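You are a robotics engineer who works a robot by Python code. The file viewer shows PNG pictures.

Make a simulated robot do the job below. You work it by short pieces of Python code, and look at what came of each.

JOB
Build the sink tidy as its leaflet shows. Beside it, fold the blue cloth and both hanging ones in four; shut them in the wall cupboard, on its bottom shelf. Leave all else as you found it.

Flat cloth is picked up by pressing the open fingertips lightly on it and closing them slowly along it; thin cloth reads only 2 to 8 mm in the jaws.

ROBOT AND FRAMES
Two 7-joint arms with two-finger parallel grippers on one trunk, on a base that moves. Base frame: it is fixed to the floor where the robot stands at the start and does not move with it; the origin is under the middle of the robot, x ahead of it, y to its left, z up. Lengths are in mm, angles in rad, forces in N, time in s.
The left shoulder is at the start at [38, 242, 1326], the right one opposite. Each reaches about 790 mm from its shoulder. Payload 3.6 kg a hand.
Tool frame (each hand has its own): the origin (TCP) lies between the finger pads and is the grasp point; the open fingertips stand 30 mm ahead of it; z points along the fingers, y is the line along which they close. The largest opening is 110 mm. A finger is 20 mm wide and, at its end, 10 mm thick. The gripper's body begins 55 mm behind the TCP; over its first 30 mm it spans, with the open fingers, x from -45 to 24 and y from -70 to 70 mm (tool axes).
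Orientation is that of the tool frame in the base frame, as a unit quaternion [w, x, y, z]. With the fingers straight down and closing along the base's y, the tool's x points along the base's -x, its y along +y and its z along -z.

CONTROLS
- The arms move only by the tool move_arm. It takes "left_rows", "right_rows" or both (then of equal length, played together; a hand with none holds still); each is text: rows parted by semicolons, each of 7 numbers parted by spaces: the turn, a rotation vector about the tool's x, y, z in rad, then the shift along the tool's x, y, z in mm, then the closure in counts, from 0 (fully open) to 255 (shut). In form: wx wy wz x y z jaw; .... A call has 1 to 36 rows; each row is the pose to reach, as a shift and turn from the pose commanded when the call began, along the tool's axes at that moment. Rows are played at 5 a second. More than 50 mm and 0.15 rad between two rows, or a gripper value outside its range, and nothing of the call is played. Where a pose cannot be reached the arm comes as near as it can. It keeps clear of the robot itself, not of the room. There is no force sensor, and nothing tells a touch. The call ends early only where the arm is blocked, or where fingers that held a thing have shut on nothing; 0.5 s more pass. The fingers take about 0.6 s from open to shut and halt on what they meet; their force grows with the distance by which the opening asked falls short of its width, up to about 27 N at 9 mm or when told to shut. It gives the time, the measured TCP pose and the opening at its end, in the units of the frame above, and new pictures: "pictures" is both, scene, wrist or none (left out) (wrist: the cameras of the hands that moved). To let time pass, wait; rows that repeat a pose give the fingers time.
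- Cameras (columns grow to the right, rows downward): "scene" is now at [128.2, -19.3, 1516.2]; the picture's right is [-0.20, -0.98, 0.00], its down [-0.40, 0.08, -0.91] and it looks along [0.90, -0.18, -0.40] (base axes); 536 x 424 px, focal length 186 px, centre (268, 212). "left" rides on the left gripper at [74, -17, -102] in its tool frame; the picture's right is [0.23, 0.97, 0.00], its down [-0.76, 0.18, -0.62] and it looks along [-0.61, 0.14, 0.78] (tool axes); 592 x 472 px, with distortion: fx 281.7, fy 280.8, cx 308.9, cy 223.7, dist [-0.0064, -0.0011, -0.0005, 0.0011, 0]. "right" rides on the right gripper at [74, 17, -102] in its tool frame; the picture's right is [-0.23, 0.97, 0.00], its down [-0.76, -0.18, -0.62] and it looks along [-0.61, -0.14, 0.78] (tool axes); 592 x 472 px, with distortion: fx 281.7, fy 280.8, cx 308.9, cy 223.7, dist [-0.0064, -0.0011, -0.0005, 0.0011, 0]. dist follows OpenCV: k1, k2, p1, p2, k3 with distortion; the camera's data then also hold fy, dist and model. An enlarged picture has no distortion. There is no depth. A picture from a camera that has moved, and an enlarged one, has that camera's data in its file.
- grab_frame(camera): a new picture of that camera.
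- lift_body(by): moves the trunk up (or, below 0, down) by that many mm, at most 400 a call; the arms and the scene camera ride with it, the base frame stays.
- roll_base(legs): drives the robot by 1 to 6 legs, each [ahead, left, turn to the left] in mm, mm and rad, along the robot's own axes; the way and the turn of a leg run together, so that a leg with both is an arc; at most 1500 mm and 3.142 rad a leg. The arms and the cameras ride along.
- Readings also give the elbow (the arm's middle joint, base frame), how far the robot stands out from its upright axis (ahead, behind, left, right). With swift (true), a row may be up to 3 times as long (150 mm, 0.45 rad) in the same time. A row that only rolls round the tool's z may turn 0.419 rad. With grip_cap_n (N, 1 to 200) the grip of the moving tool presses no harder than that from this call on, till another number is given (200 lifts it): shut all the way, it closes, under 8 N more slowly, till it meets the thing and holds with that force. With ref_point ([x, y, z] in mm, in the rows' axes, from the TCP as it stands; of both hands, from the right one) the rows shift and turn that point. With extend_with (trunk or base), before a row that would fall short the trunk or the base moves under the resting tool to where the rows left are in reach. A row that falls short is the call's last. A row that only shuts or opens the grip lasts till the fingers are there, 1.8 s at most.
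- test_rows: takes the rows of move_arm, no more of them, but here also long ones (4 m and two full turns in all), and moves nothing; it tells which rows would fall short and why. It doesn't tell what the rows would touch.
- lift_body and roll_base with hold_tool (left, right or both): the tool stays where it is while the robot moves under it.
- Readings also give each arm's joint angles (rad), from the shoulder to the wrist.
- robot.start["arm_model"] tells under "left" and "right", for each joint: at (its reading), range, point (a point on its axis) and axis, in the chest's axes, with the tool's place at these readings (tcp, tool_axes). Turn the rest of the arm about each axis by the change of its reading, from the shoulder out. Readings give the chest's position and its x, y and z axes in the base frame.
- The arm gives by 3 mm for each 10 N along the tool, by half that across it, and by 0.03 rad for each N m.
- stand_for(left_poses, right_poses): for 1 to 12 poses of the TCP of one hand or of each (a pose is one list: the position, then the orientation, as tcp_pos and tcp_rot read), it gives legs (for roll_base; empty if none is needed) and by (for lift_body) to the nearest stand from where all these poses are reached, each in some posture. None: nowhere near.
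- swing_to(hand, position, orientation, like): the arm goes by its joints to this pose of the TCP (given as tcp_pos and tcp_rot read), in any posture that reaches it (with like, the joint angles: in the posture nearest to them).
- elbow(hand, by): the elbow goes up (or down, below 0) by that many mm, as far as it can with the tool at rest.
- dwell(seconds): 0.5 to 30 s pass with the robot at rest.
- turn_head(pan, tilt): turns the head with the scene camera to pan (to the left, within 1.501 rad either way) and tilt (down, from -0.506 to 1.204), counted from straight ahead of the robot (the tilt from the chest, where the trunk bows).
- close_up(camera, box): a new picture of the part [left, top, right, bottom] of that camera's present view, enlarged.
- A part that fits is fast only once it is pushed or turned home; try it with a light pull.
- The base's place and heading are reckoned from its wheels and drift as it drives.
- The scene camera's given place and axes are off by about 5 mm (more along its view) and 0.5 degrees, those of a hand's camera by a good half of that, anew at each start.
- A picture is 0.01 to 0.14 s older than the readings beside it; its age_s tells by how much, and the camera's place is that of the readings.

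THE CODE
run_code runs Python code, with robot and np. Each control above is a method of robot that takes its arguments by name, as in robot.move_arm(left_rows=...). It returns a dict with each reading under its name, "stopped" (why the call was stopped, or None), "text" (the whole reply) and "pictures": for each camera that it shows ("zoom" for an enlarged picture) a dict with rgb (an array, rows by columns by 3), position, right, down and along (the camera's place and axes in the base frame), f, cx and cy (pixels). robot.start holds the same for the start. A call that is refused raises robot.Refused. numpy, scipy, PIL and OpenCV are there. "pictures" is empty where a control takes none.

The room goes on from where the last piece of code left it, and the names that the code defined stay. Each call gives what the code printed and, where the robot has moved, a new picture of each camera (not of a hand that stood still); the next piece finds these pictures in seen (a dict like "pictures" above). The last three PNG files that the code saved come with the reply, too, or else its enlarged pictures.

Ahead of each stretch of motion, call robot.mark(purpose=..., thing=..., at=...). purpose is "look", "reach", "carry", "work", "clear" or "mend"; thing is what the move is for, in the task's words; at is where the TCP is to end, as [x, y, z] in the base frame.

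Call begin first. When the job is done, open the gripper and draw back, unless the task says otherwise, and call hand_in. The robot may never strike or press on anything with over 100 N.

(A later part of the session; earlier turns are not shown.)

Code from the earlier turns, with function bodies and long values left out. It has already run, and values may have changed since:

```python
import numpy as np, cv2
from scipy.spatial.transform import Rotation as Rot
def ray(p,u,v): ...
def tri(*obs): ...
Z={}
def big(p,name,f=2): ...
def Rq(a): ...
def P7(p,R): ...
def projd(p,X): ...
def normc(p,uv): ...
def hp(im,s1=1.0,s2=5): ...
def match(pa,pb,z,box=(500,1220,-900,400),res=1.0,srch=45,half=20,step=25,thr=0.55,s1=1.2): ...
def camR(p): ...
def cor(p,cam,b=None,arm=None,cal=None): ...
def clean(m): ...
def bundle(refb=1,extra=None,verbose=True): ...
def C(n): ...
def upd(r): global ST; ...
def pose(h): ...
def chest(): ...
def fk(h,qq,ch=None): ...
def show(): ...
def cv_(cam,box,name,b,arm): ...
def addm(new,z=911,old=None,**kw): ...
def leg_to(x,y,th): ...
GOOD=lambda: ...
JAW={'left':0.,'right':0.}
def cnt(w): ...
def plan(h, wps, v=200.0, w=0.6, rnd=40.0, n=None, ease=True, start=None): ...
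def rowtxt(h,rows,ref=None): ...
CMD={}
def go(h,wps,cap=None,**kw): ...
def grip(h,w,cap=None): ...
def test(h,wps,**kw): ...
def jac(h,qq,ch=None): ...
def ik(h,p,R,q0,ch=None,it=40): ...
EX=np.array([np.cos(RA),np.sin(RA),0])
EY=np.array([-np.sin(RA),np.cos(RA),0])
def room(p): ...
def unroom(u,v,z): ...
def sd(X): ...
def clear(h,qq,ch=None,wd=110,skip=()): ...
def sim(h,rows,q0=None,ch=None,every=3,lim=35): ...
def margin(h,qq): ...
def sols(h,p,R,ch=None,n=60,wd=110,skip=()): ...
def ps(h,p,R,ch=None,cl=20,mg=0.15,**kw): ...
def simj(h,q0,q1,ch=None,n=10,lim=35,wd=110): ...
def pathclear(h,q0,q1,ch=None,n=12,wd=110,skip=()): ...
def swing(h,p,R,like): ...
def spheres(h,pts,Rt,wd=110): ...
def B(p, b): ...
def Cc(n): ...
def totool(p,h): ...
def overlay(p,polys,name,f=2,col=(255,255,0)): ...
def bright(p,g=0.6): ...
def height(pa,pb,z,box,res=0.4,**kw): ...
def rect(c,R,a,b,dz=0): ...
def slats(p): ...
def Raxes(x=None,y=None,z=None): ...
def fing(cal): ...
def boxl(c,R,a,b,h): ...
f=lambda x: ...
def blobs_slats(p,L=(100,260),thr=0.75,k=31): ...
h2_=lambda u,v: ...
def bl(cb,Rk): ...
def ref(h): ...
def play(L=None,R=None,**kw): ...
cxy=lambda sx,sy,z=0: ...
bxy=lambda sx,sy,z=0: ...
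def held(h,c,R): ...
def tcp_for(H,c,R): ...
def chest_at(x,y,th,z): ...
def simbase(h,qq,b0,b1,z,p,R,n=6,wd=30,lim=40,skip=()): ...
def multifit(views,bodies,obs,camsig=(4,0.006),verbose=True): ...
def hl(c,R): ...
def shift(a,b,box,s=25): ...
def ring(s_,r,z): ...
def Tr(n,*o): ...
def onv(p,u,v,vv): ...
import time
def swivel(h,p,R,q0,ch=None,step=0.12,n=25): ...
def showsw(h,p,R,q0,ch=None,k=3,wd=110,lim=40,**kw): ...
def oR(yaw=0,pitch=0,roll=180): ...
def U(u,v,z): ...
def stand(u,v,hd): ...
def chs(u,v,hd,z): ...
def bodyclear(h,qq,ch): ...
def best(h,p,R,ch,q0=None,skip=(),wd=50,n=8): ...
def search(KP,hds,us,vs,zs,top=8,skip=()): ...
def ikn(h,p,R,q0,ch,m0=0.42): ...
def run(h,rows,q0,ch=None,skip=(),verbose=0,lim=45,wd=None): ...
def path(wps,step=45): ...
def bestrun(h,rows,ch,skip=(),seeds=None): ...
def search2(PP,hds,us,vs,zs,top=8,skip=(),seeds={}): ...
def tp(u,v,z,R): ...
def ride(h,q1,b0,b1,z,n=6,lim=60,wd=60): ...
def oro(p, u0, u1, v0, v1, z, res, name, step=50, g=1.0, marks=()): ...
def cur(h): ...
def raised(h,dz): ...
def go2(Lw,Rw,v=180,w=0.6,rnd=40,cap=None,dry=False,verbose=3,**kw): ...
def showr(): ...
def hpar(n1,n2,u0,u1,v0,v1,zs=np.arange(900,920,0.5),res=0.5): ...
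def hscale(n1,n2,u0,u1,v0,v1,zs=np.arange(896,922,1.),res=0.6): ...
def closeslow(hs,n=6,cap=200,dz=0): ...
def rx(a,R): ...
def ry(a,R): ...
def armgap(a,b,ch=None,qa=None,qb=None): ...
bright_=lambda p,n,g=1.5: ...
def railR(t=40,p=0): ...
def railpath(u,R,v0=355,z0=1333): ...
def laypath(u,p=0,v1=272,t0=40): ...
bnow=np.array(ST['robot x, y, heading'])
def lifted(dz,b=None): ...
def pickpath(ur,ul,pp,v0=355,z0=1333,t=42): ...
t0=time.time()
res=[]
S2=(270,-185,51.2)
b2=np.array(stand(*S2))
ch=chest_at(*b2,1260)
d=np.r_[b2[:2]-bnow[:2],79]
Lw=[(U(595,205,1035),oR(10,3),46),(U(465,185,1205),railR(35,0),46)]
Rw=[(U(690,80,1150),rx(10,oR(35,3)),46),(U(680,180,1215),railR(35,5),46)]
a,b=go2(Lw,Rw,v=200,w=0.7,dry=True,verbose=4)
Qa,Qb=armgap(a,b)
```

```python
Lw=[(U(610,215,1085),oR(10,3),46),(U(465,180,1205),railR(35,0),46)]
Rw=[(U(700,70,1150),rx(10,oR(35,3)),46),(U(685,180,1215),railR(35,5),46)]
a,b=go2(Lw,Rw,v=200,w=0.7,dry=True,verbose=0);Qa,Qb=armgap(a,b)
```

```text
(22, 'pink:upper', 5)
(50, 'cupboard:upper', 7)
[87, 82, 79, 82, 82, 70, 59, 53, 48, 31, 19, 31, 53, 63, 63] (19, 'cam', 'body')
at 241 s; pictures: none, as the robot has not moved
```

```python
robot.mark(purpose='reach',thing='pink cloth',at=U(352,345,1344).tolist())
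play(L=a,R=b);showr()
r=upd(robot.roll_base(legs=[leg_to(*b2)]));CMD.clear();print(r['stopped'])
r=upd(robot.lift_body(by=79));CMD.clear();print(r['stopped']);showr();show()
r=upd(robot.turn_head(pan=0.25,tilt=0.3));big(r['pictures']['scene'],'a')
```

```text
left [ 464.   180.1 1204.6] d [-1.   0.2 -0.4] w 46.2 el [ 214.  210. 1401.] [2.6, 0.42, -1.81, 2.08, -2.02, 2.11, -0.12]
right [ 684.9  181.  1215. ] d [0. 1. 0.] w 47.3 el [ 799. -179. 1313.] [2.2, 0.47, -1.57, 1.69, -1.98, 1.51, 1.77]
None
None
left [ 423.5  211.5 1283.7] d [0. 0. 0.] w 46.2 el [ 161.  214. 1489.] [2.58, 0.39, -1.91, 2.02, -1.96, 2.0, -0.13]
right [ 644.3  211.6 1292.5] d [0. 0. 0.] w 47.3 el [ 746. -148. 1366.] [2.02, 0.44, -1.45, 1.6, -2.11, 1.61, 1.66]
left [ 440.9  172.2 1283.7] z [0.047, 0.567, -0.822] y [-0.075, -0.819, -0.569] w 46.2 elbow [180.0, 199.0, 1489.1] q [2.58, 0.39, -1.91, 2.02, -1.96, 2.0, -0.13]
right [ 660.8  152.3 1292.5] z [0.145, 0.562, -0.814] y [-0.069, -0.815, -0.575] w 47.3 elbow [730.0, -215.1, 1365.9] q [2.02, 0.44, -1.45, 1.6, -2.11, 1.61, 1.66]
t 247.8 base [256.5, -203.6, 0.802] chest [276.5, -184.5, 1260.0] bow 0.091 trunk [-374.0, 390.0] out [580.0, 320.0, 400.0, 410.0] head [-0.15, 0.649]
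at 249 s; pictures: scene, right, left, a.png
```

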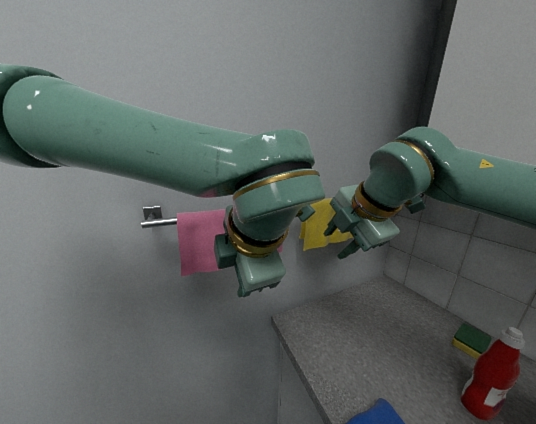

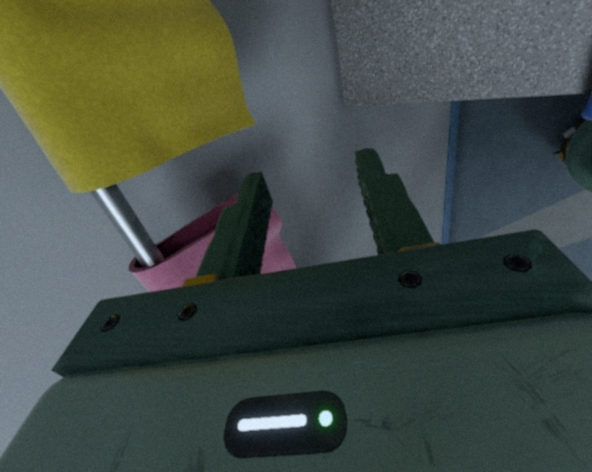

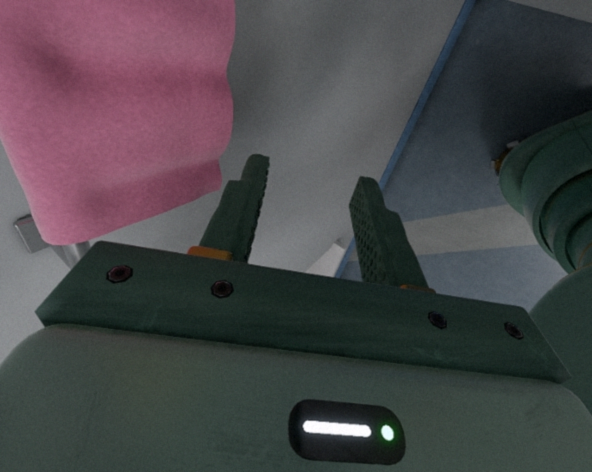

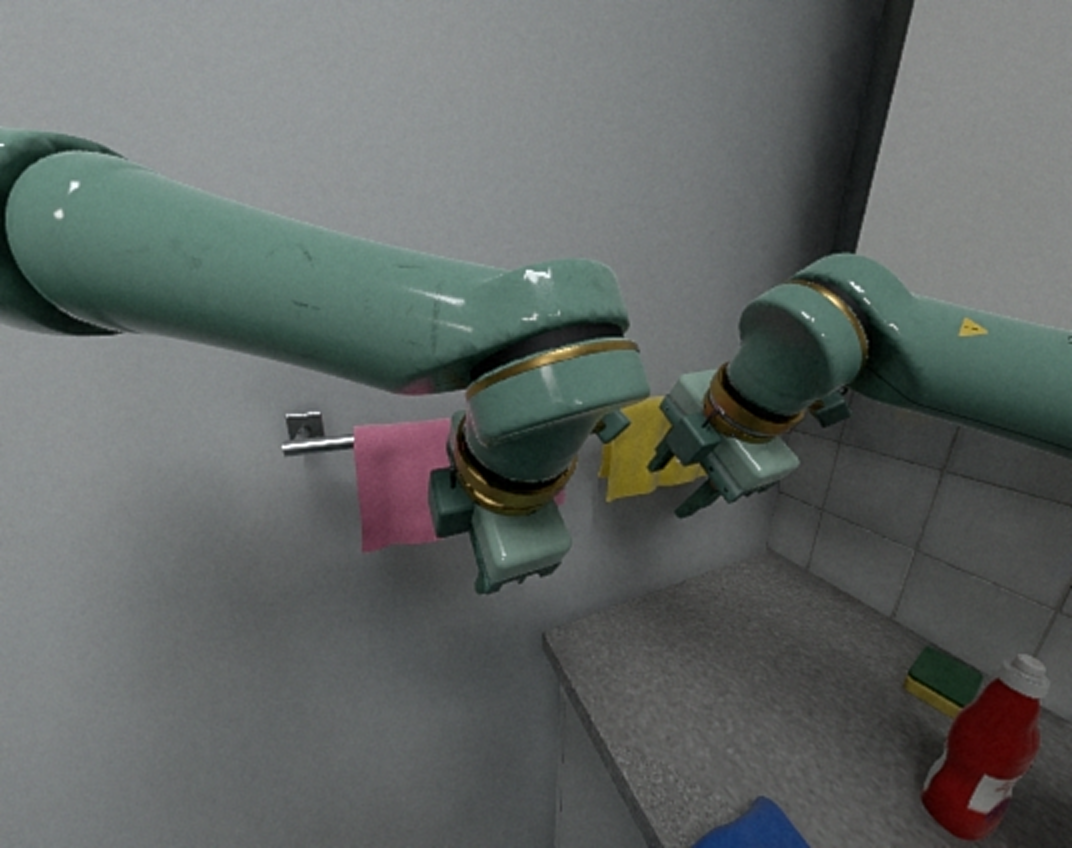

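```python
cv_('left',(0,60,300,300),'pl1',9,None);cv_('right',(20,100,320,340),'pr1',9,None);cv_('scene',(120,180,260,290),'ps1',9,None)
RLr=railR(42,0);RRr=railR(42,5);zl=RLr.apply([0,0,1]);zr=RRr.apply([0,0,1])
Lw=[(U(400,250,1385),railR(40,0),46),(U(352,355,1333)-95*zl,RLr,46)]
Rw=[(U(600,250,1385),railR(40,5),46),(U(546,355,1333)-95*zr,RRr,46)]
a,b=go2(Lw,Rw,v=180,w=0.7,dry=True,verbose=0);Qa,Qb=armgap(a,b)
play(L=a,R=b);showr()
p=cv_('left',(140,40,480,310),'pl2',9,None);big(p,'a');p=cv_('right',(140,20,480,290),'pr2',9,None);big(p,'b')
big(Z['pr1'],'c')
```

```text
(52, 'pink:finger', 5)
(52, 'pink:finger', 5)
[61, 57, 51, 43, 37, 32, 30, 29] (29, 'cam', 'wrist')
left [ 351.6  291.5 1403.5] d [-0.4  0.1 -0.1] w 46.2 el [  69.  207. 1495.] [2.79, 0.63, -1.96, 1.87, -2.17, 2.22, -0.7]
right [ 539.   293.  1403.8] d [1.4 1.2 0.5] w 47.3 el [ 635.  -72. 1423.] [2.2, -0.0, -1.38, 1.08, -2.08, 1.64, 1.62]
at 251 s; pictures: scene, right, left, a.png, b.png, c.png
```

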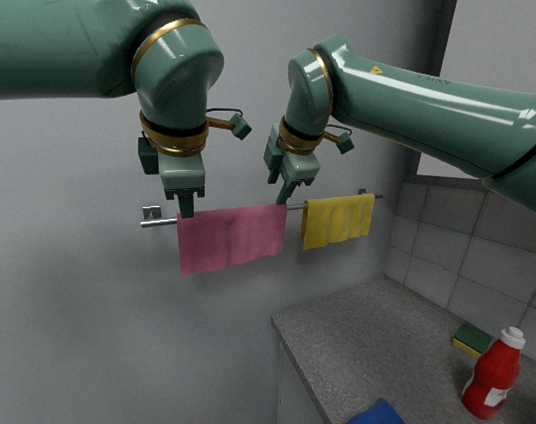

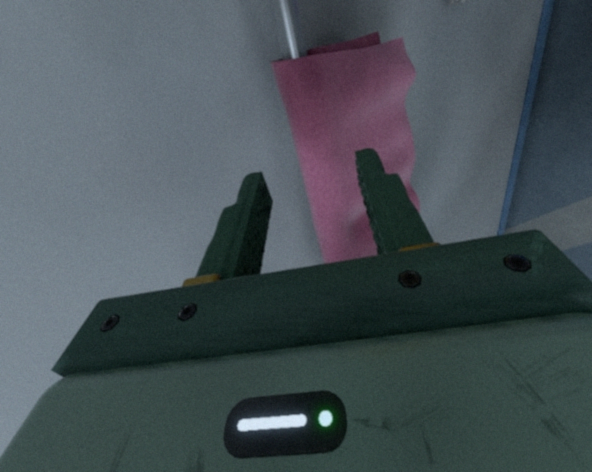

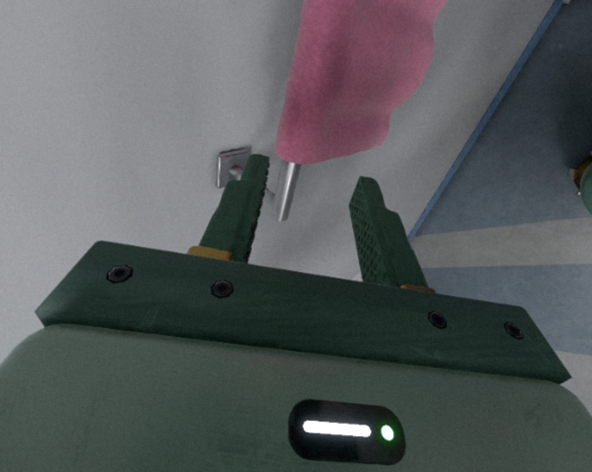

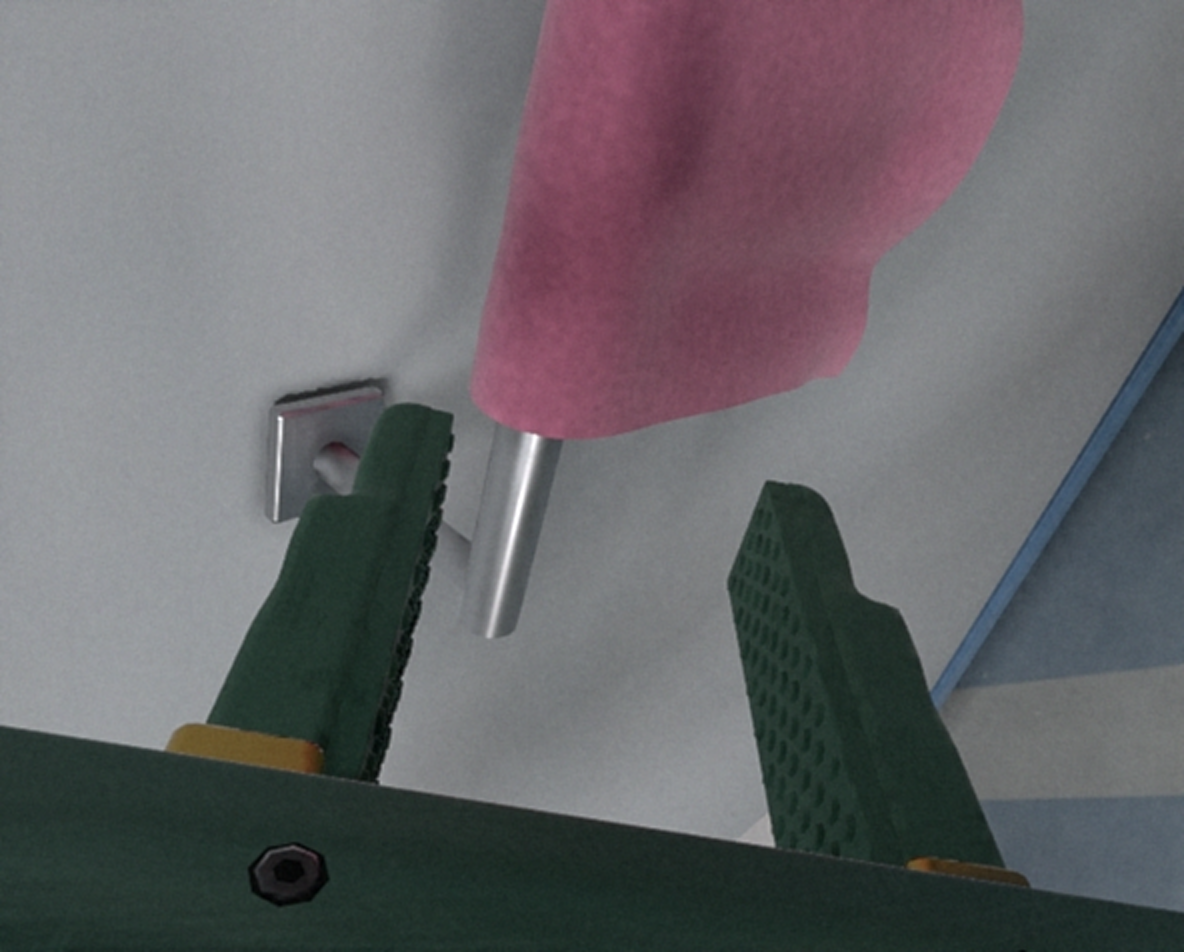

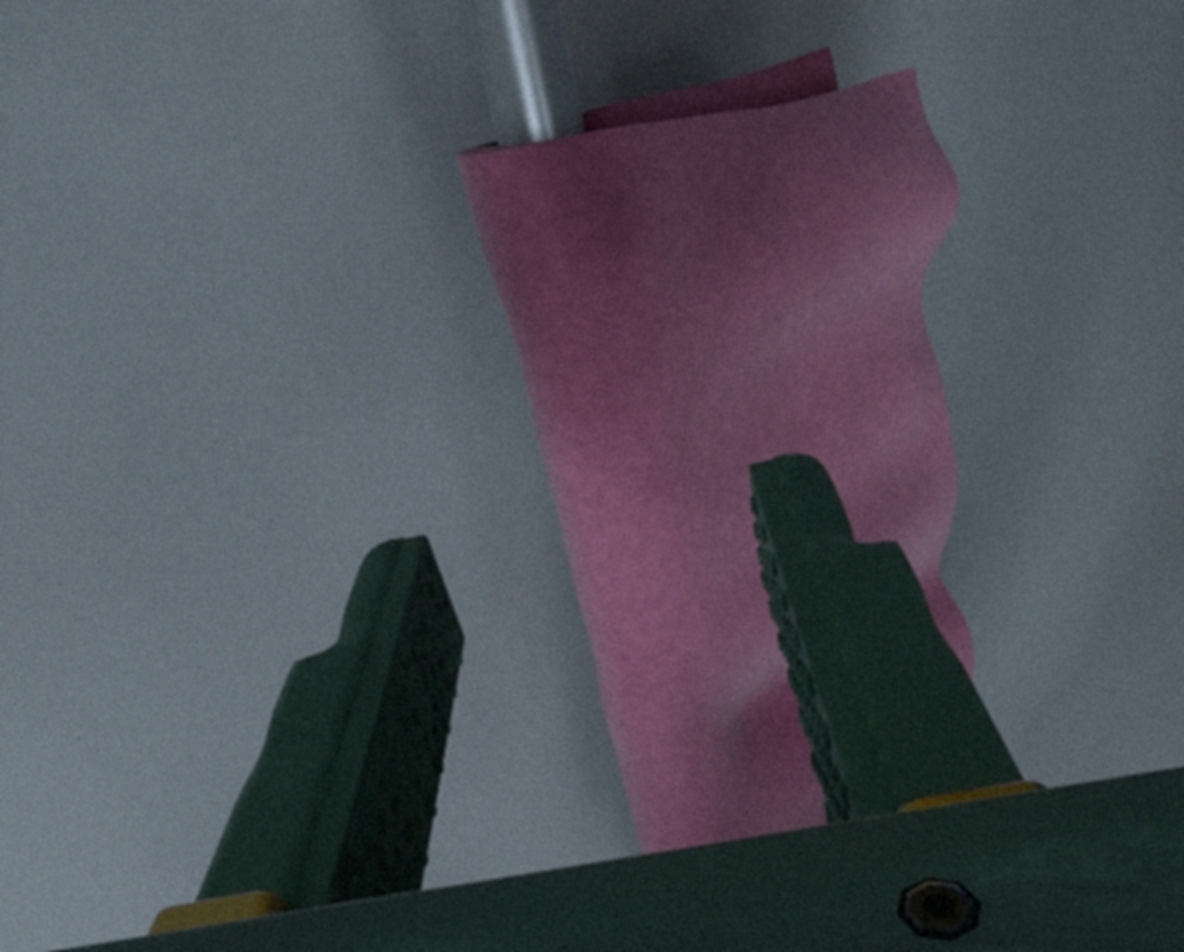

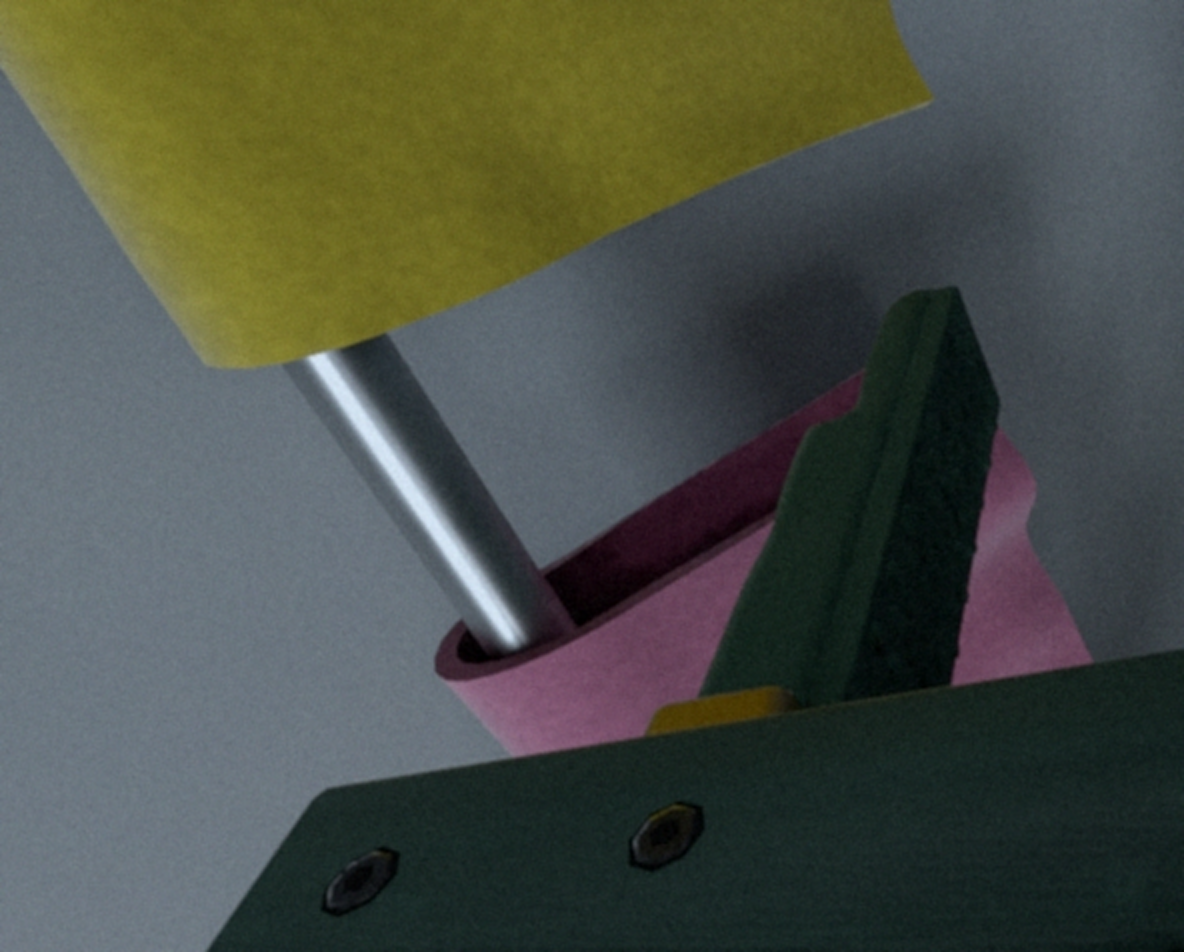

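```python
bright_(Z['pl1'],'a',1.3)
p=cv_('scene',(130,180,320,300),'ps2',9,None);bright_(p,'b',1.3)
def line_vz(n,pts):
    p=Cc(n);A=[]
    for uv in pts:
        o,d=ray(p,*h2_(*uv));o=room(o);d=room(d);A.append(np.arctan2(d[2],d[1]))
    return o[1:],np.array(A)
def meet(*L):
    A=[];b=[]
    for o,a in L: n=np.array([-np.sin(a),np.cos(a)]);A.append(n);b.append(n@o)
    x=np.linalg.lstsq(np.array(A),np.array(b),rcond=None)[0];return x,(np.array(A)@x-b).round(1)
o1,a1=line_vz('pr1',[(283,362),(462,622),(388,335),(543,572)]);o2,a2=line_vz('pr2',[(483,60),(495,130),(572,60),(583,120)])
x,_=meet((o1,a1.mean()),(o2,a2.mean()));print('right rail',x,np.degrees(a1),np.degrees(a2),'dia',np.linalg.norm(x-o1)*abs(a1[:2].mean()-a1[2:].mean()),np.linalg.norm(x-o2)*abs(a2[:2].mean()-a2[2:].mean()))
o3,a3=line_vz('pl2',[(497,425),(463,622),(562,440),(517,628)]);print(o3,np.degrees(a3))
```

```text
right rail [ 362.4 1325.3] [-10.1  -9.8 -14.  -14. ] [-42.1 -41.9 -46.4 -46.3] dia 16.11464008942447 15.93204642219415
[ 237.5 1491.3] [-48.5 -48.7 -52.7 -52.6]
at 251 s; pictures: a.png, b.png
```

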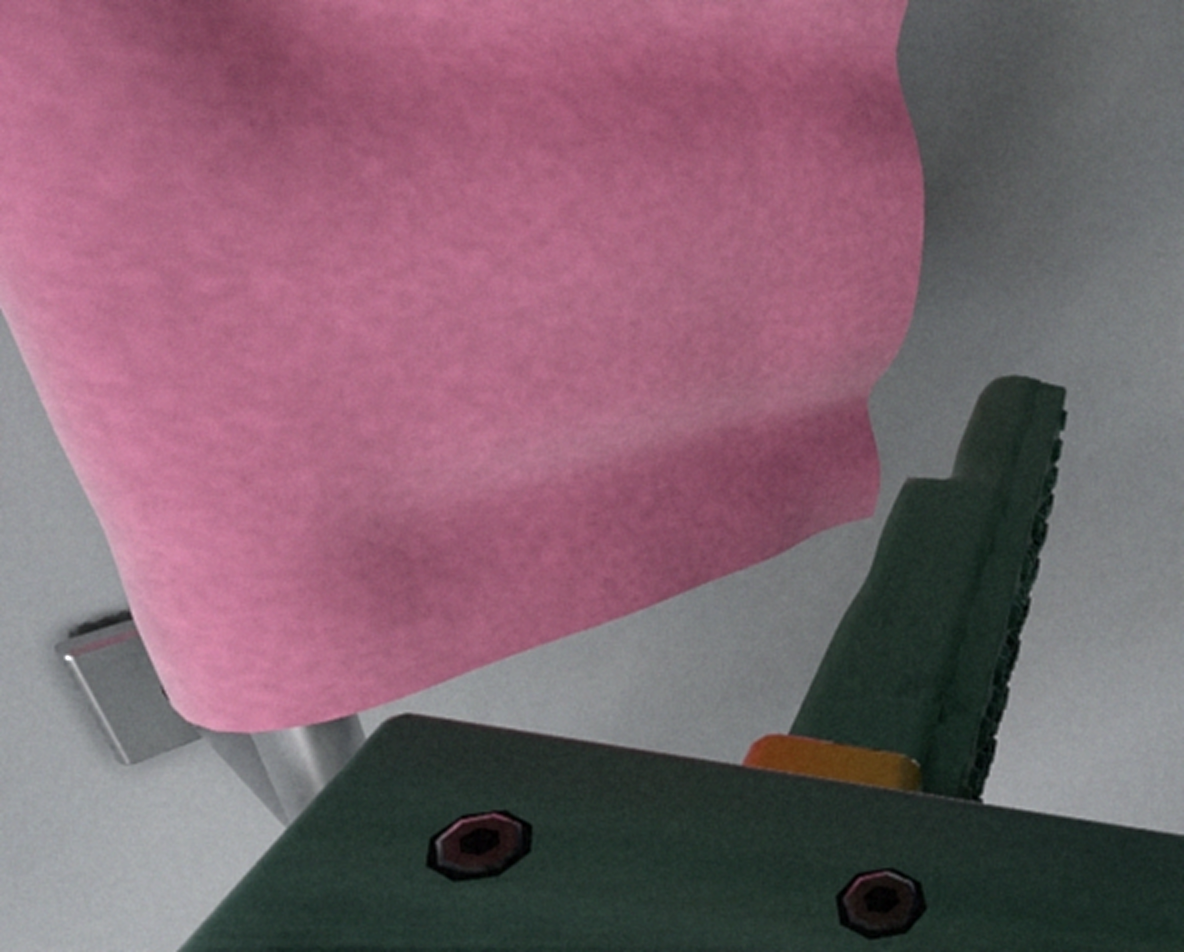

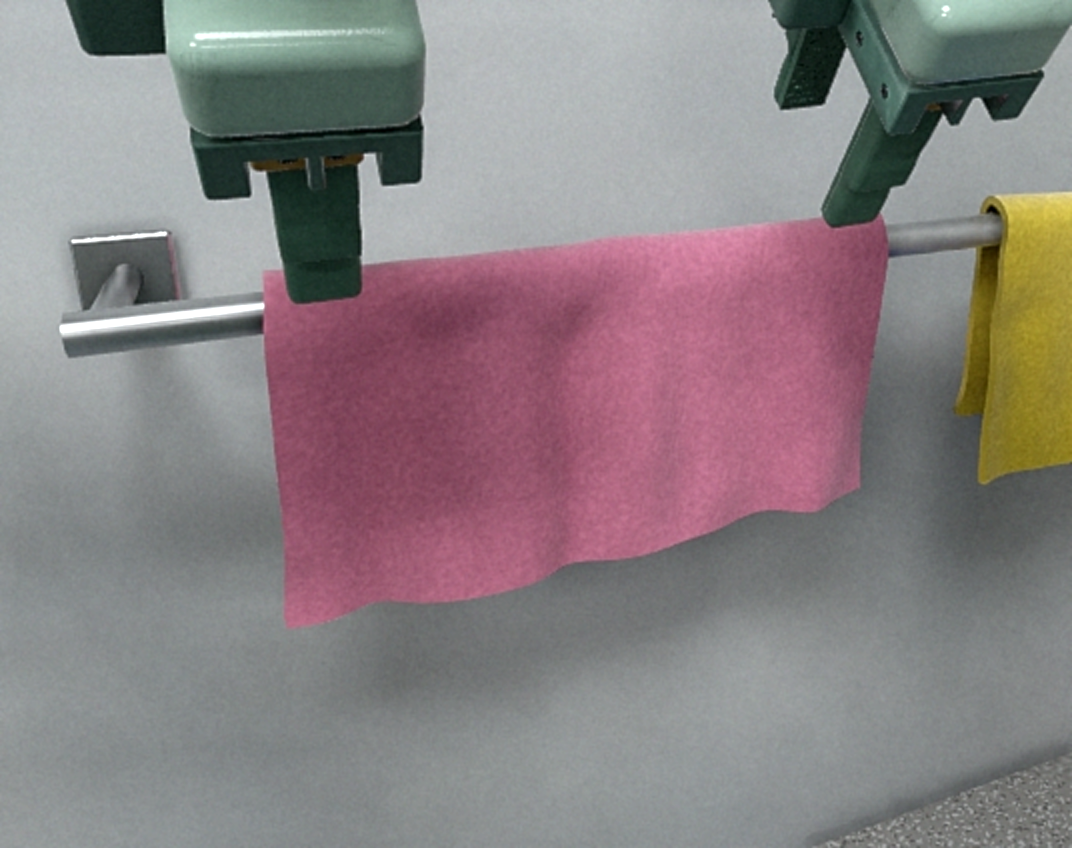

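```python
o4,a4=line_vz('pl1',[(252,735),(283,818),(357,714),(366,740)]);print(np.degrees(a4))
x,_=meet((o3,a3.mean()),(o4,a4.mean()));print('left rail',x,np.linalg.norm(x-o3)*abs(a3[:2].mean()-a3[2:].mean()))
o5,a5=line_vz('ps2',[(70,314),(70,357),(255,293),(255,334)]);print(meet((o3,a3.mean()),(o5,a5.mean())))
def TR(*obs):
    X,e=tri(*[(Cc(n),*h2_(u,v)) for n,u,v in obs]);return room(X).round(1),e.round(1)
print('front near',TR(('pl1',873,517),('pl2',838,376),('ps2',287,628)))
print('front far',TR(('pr2',915,68),('ps2',861,488)))
def onV(n,u,v,vv):
    o,d=ray(Cc(n),*h2_(u,v));o=room(o);d=room(d);return (o+d*(vv-o[1])/d[1]).round(1)
for vv in(368,375,382): print('back far',onV('pr2',829,47,vv))
print('top far',onV('pr2',460,155,361),onV('ps2',883,216,361),'top near',onV('pl2',490,415,358),onV('ps2',265,272,358))
print('yellow near: top',onV('ps2',990,197,361),'front',onV('ps2',980,485,345),TR(('ps2',980,485),('pr1',932,99)),'back',onV('ps2',956,415,376))
print(TR(('pr2',829,47),('h1',403,592)),TR(('pr2',915,68),('h1',402,601)))
```

```text
[-11.  -10.7 -15.3 -15.3]
left rail [ 369.3 1330.8] 14.798622528443873
(array([ 373. , 1326.3]), array([-0., -0.]))
front near (array([ 323.8,  356.6, 1202.7]), array([1.3, 1.5, 2.3]))
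front far (array([ 582.9,  351.3, 1206.5]), array([0.9, 0.9]))
back far [ 592.5  368.  1216.2]
back far [ 592.1  375.  1204.8]
back far [ 591.7  382.  1193.4]
top far [ 594.9  361.  1347.1] [ 594.4  361.  1340.8] top near [ 339.   358.  1357.8] [ 334.6  358.  1346. ]
yellow near: top [ 654.9  361.  1344.5] front [ 648.9  345.  1197. ] (array([ 652.8,  348.7, 1192.6]), array([1.6, 1.6])) back [ 653.7  376.  1222.2]
(array([ 588.8,  374.2, 1208.4]), array([3.7, 3.7])) (array([ 580.6,  351.6, 1206.6]), array([3.1, 3.1]))
at 251 s; pictures: none, as the robot has not moved
```

```python
RLr=Rot.from_euler('z',-0.9,degrees=True)*railR(41,0);RRr=Rot.from_euler('z',-0.9,degrees=True)*railR(41,4);zl=RLr.apply([0,0,1]);zr=RRr.apply([0,0,1])
cL=U(362,369,1329.5);cR=U(556,362.8,1325.3)
Lw=[(cL-55*zl,RLr,46),(cL-16*zl,RLr,46,60)];Rw=[(cR-55*zr,RRr,46),(cR-16*zr,RRr,46,60)]
a,b=go2(Lw,Rw,v=100,rnd=10,dry=True,verbose=0)
r=robot.test_rows(left_rows=rowtxt('left',a,ref('left')),right_rows=rowtxt('right',b,ref('right')));print(r['text'])
if 'every row is in reach' in r['text']:
    play(L=a,R=b);showr()
    p=cv_('left',(140,40,480,310),'pl3',9,None);bright_(p,'a',1.2);p=cv_('right',(140,20,480,290),'pr3',9,None);bright_(p,'b')
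```

```text
(-17, 'pink:finger', 7)
(-13, 'rail:finger', 7)
every row is in reach
left [ 362.   358.5 1340.8] d [ 0.2 -0.  -0.8] w 46.2 el [  72.  246. 1456.] [2.6, 0.71, -2.01, 1.88, -2.27, 2.05, -0.63]
right [ 555.2  353.3 1337.4] d [0.5 0.9 0.1] w 47.3 el [ 610.  -33. 1382.] [2.06, -0.14, -1.42, 0.83, -2.09, 1.5, 1.54]
at 254 s; pictures: scene, right, left, a.png, b.png
```

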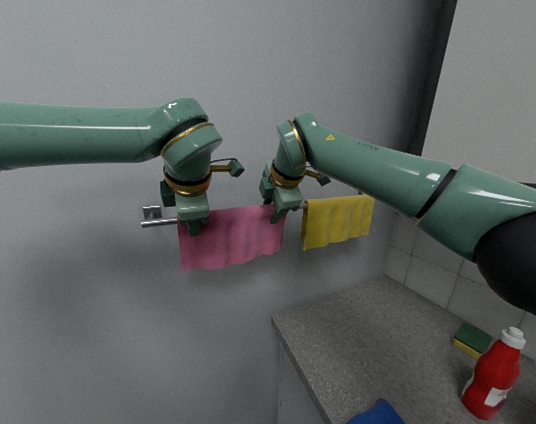

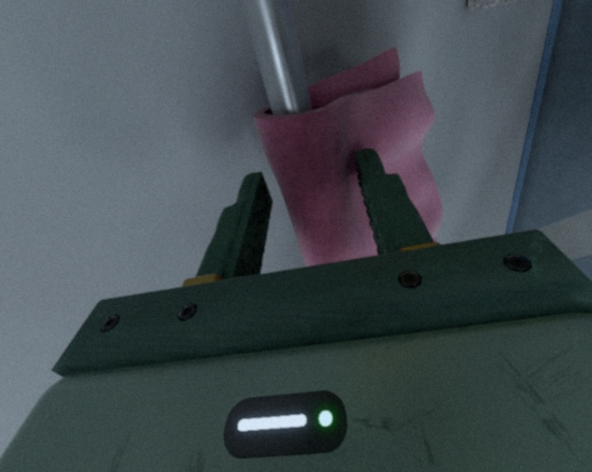

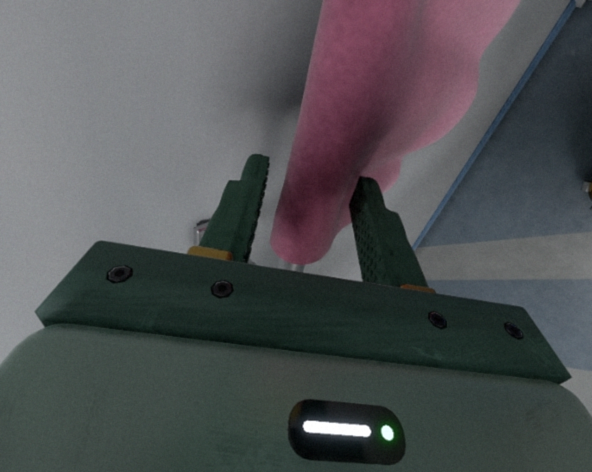

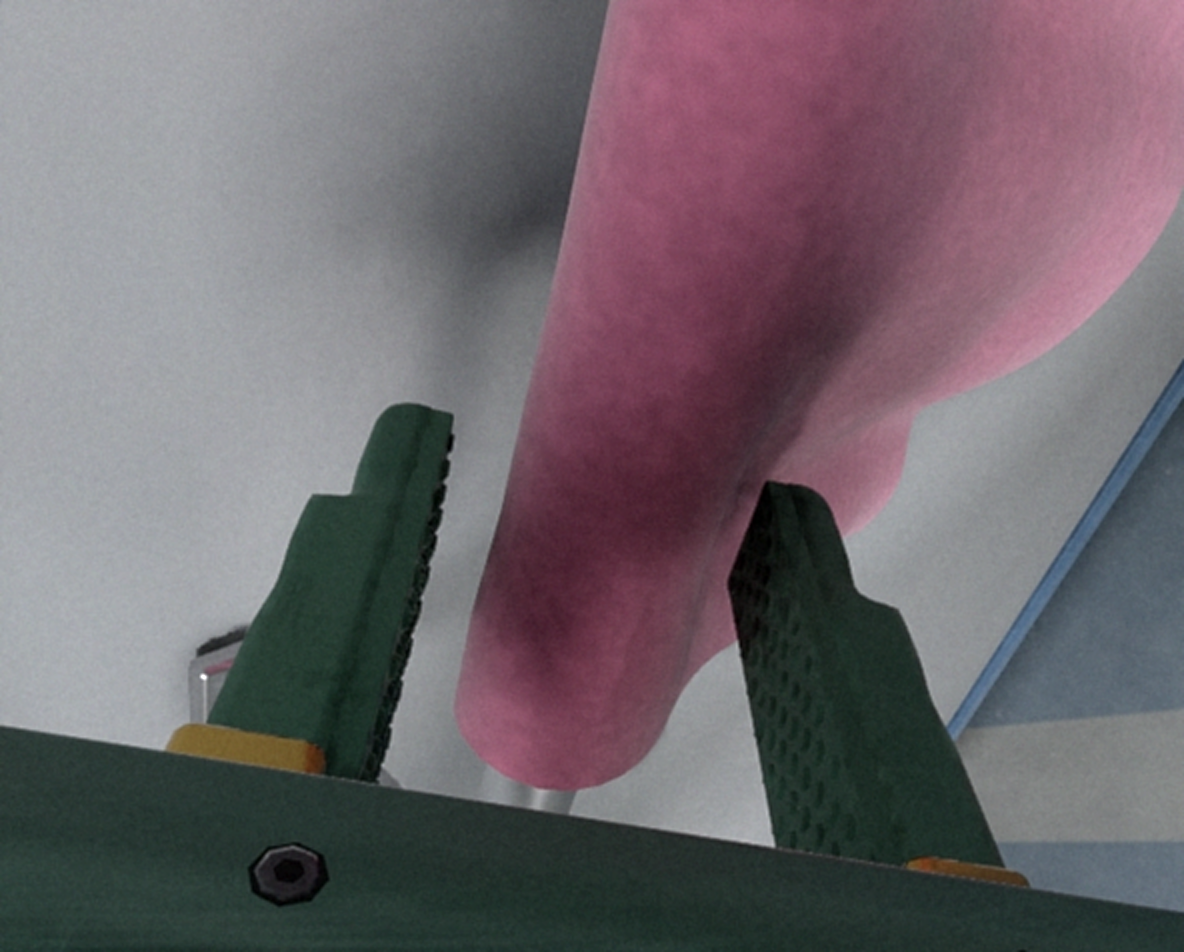

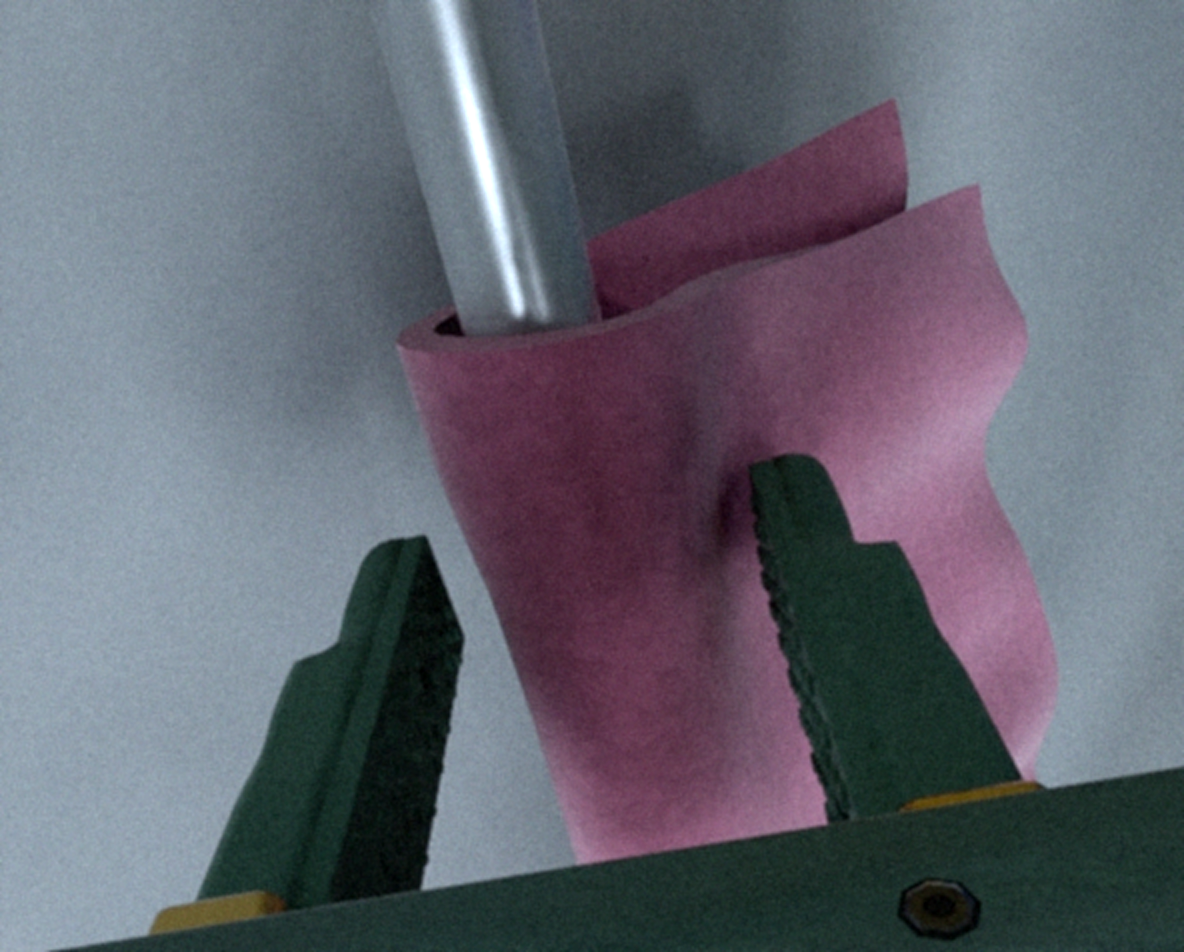

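```python
o6,a6=line_vz('pr3',[(380,30),(458,315),(545,40),(597,300)]);o7,a7=line_vz('pl3',[(484,770),(479,795),(578,793),(572,812)])
print(np.degrees(a6),np.degrees(a7))
xr,e=meet((o1,a1.mean()),(o2,a2.mean()),(o6,a6.mean()));print(xr,e,np.linalg.norm(xr-o6)*abs(a6[:2].mean()-a6[2:].mean()))
xl,e=meet((o3,a3.mean()),(o4,a4.mean()),(o7,a7.mean()));print(xl,e,np.linalg.norm(xl-o7)*abs(a7[:2].mean()-a7[2:].mean()))
for h,x,du in(('left',xl,-0.9),('right',xr,0.8)):
    t,R=pose(h);print(h,R.inv().apply(U(room(t)[0],x[0]+du,x[1])-t).round(1))
print(TR(('pr2',829,47),('pr3',894,99)),TR(('pr2',915,68),('pr3',979,185)))
```

```text
[-39.  -38.6 -46.5 -46.2] [-52.9 -53.  -60.9 -60.9]
[ 362.  1325.3] [-0.  -0.2  0.2] 16.10584696765325
[ 369.3 1330.8] [ 0. -0. -0.] 16.330258447361423
left [-0.2 -0.9 14.1]
right [-1.3  0.6 15.3]
(array([ 591.4,  410.8, 1144.2]), array([2., 2.])) (array([ 578.9,  371.7, 1173.6]), array([4.1, 4.1]))
at 254 s; pictures: none, as the robot has not moved
```

```python
robot.mark(purpose='reach',thing='pink cloth',at=pose('left')[0].tolist())
r=upd(robot.move_arm(left_rows='0 0 0 0 0 0 255',right_rows='0 0 0 0 0 0 255',grip_cap_n=11));JAW['left']=JAW['right']=255;showr()
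p=cv_('right',(140,20,480,290),'pr4',9,None);bright_(p,'a')
robot.mark(purpose='work',thing='pink cloth',at=(cL-62*zl).tolist())
go2([(cL-60*zl,RLr)],[(cR-60*zr,RRr)],v=35);showr()
p=cv_('left',(140,40,480,310),'pl5',9,None);bright_(p,'b',1.2);p=cv_('right',(140,20,480,290),'pr5',9,None);bright_(p,'c')
```

```text
left [ 361.5  358.6 1342.1] d [-0.3  0.2  0.5] w 21.6 el [  72.  246. 1456.] [2.61, 0.71, -2.01, 1.87, -2.27, 2.05, -0.63]
right [ 555.2  352.8 1337. ] d [ 0.5  0.4 -0.3] w 21.8 el [ 610.  -34. 1381.] [2.06, -0.14, -1.42, 0.83, -2.09, 1.5, 1.54]
left [ 361.1  329.3 1374.5] d [-0.3 -0.3 -0.3] w 5.7 el [  73.  229. 1476.] [2.69, 0.66, -1.99, 1.85, -2.21, 2.13, -0.67]
right [ 552.2  324.4 1371.1] d [1.  0.7 0.6] w 5.5 el [ 624.  -52. 1403.] [2.13, -0.07, -1.41, 0.95, -2.08, 1.57, 1.57]
at 259 s; pictures: scene, right, left, a.png, b.png, c.png
```

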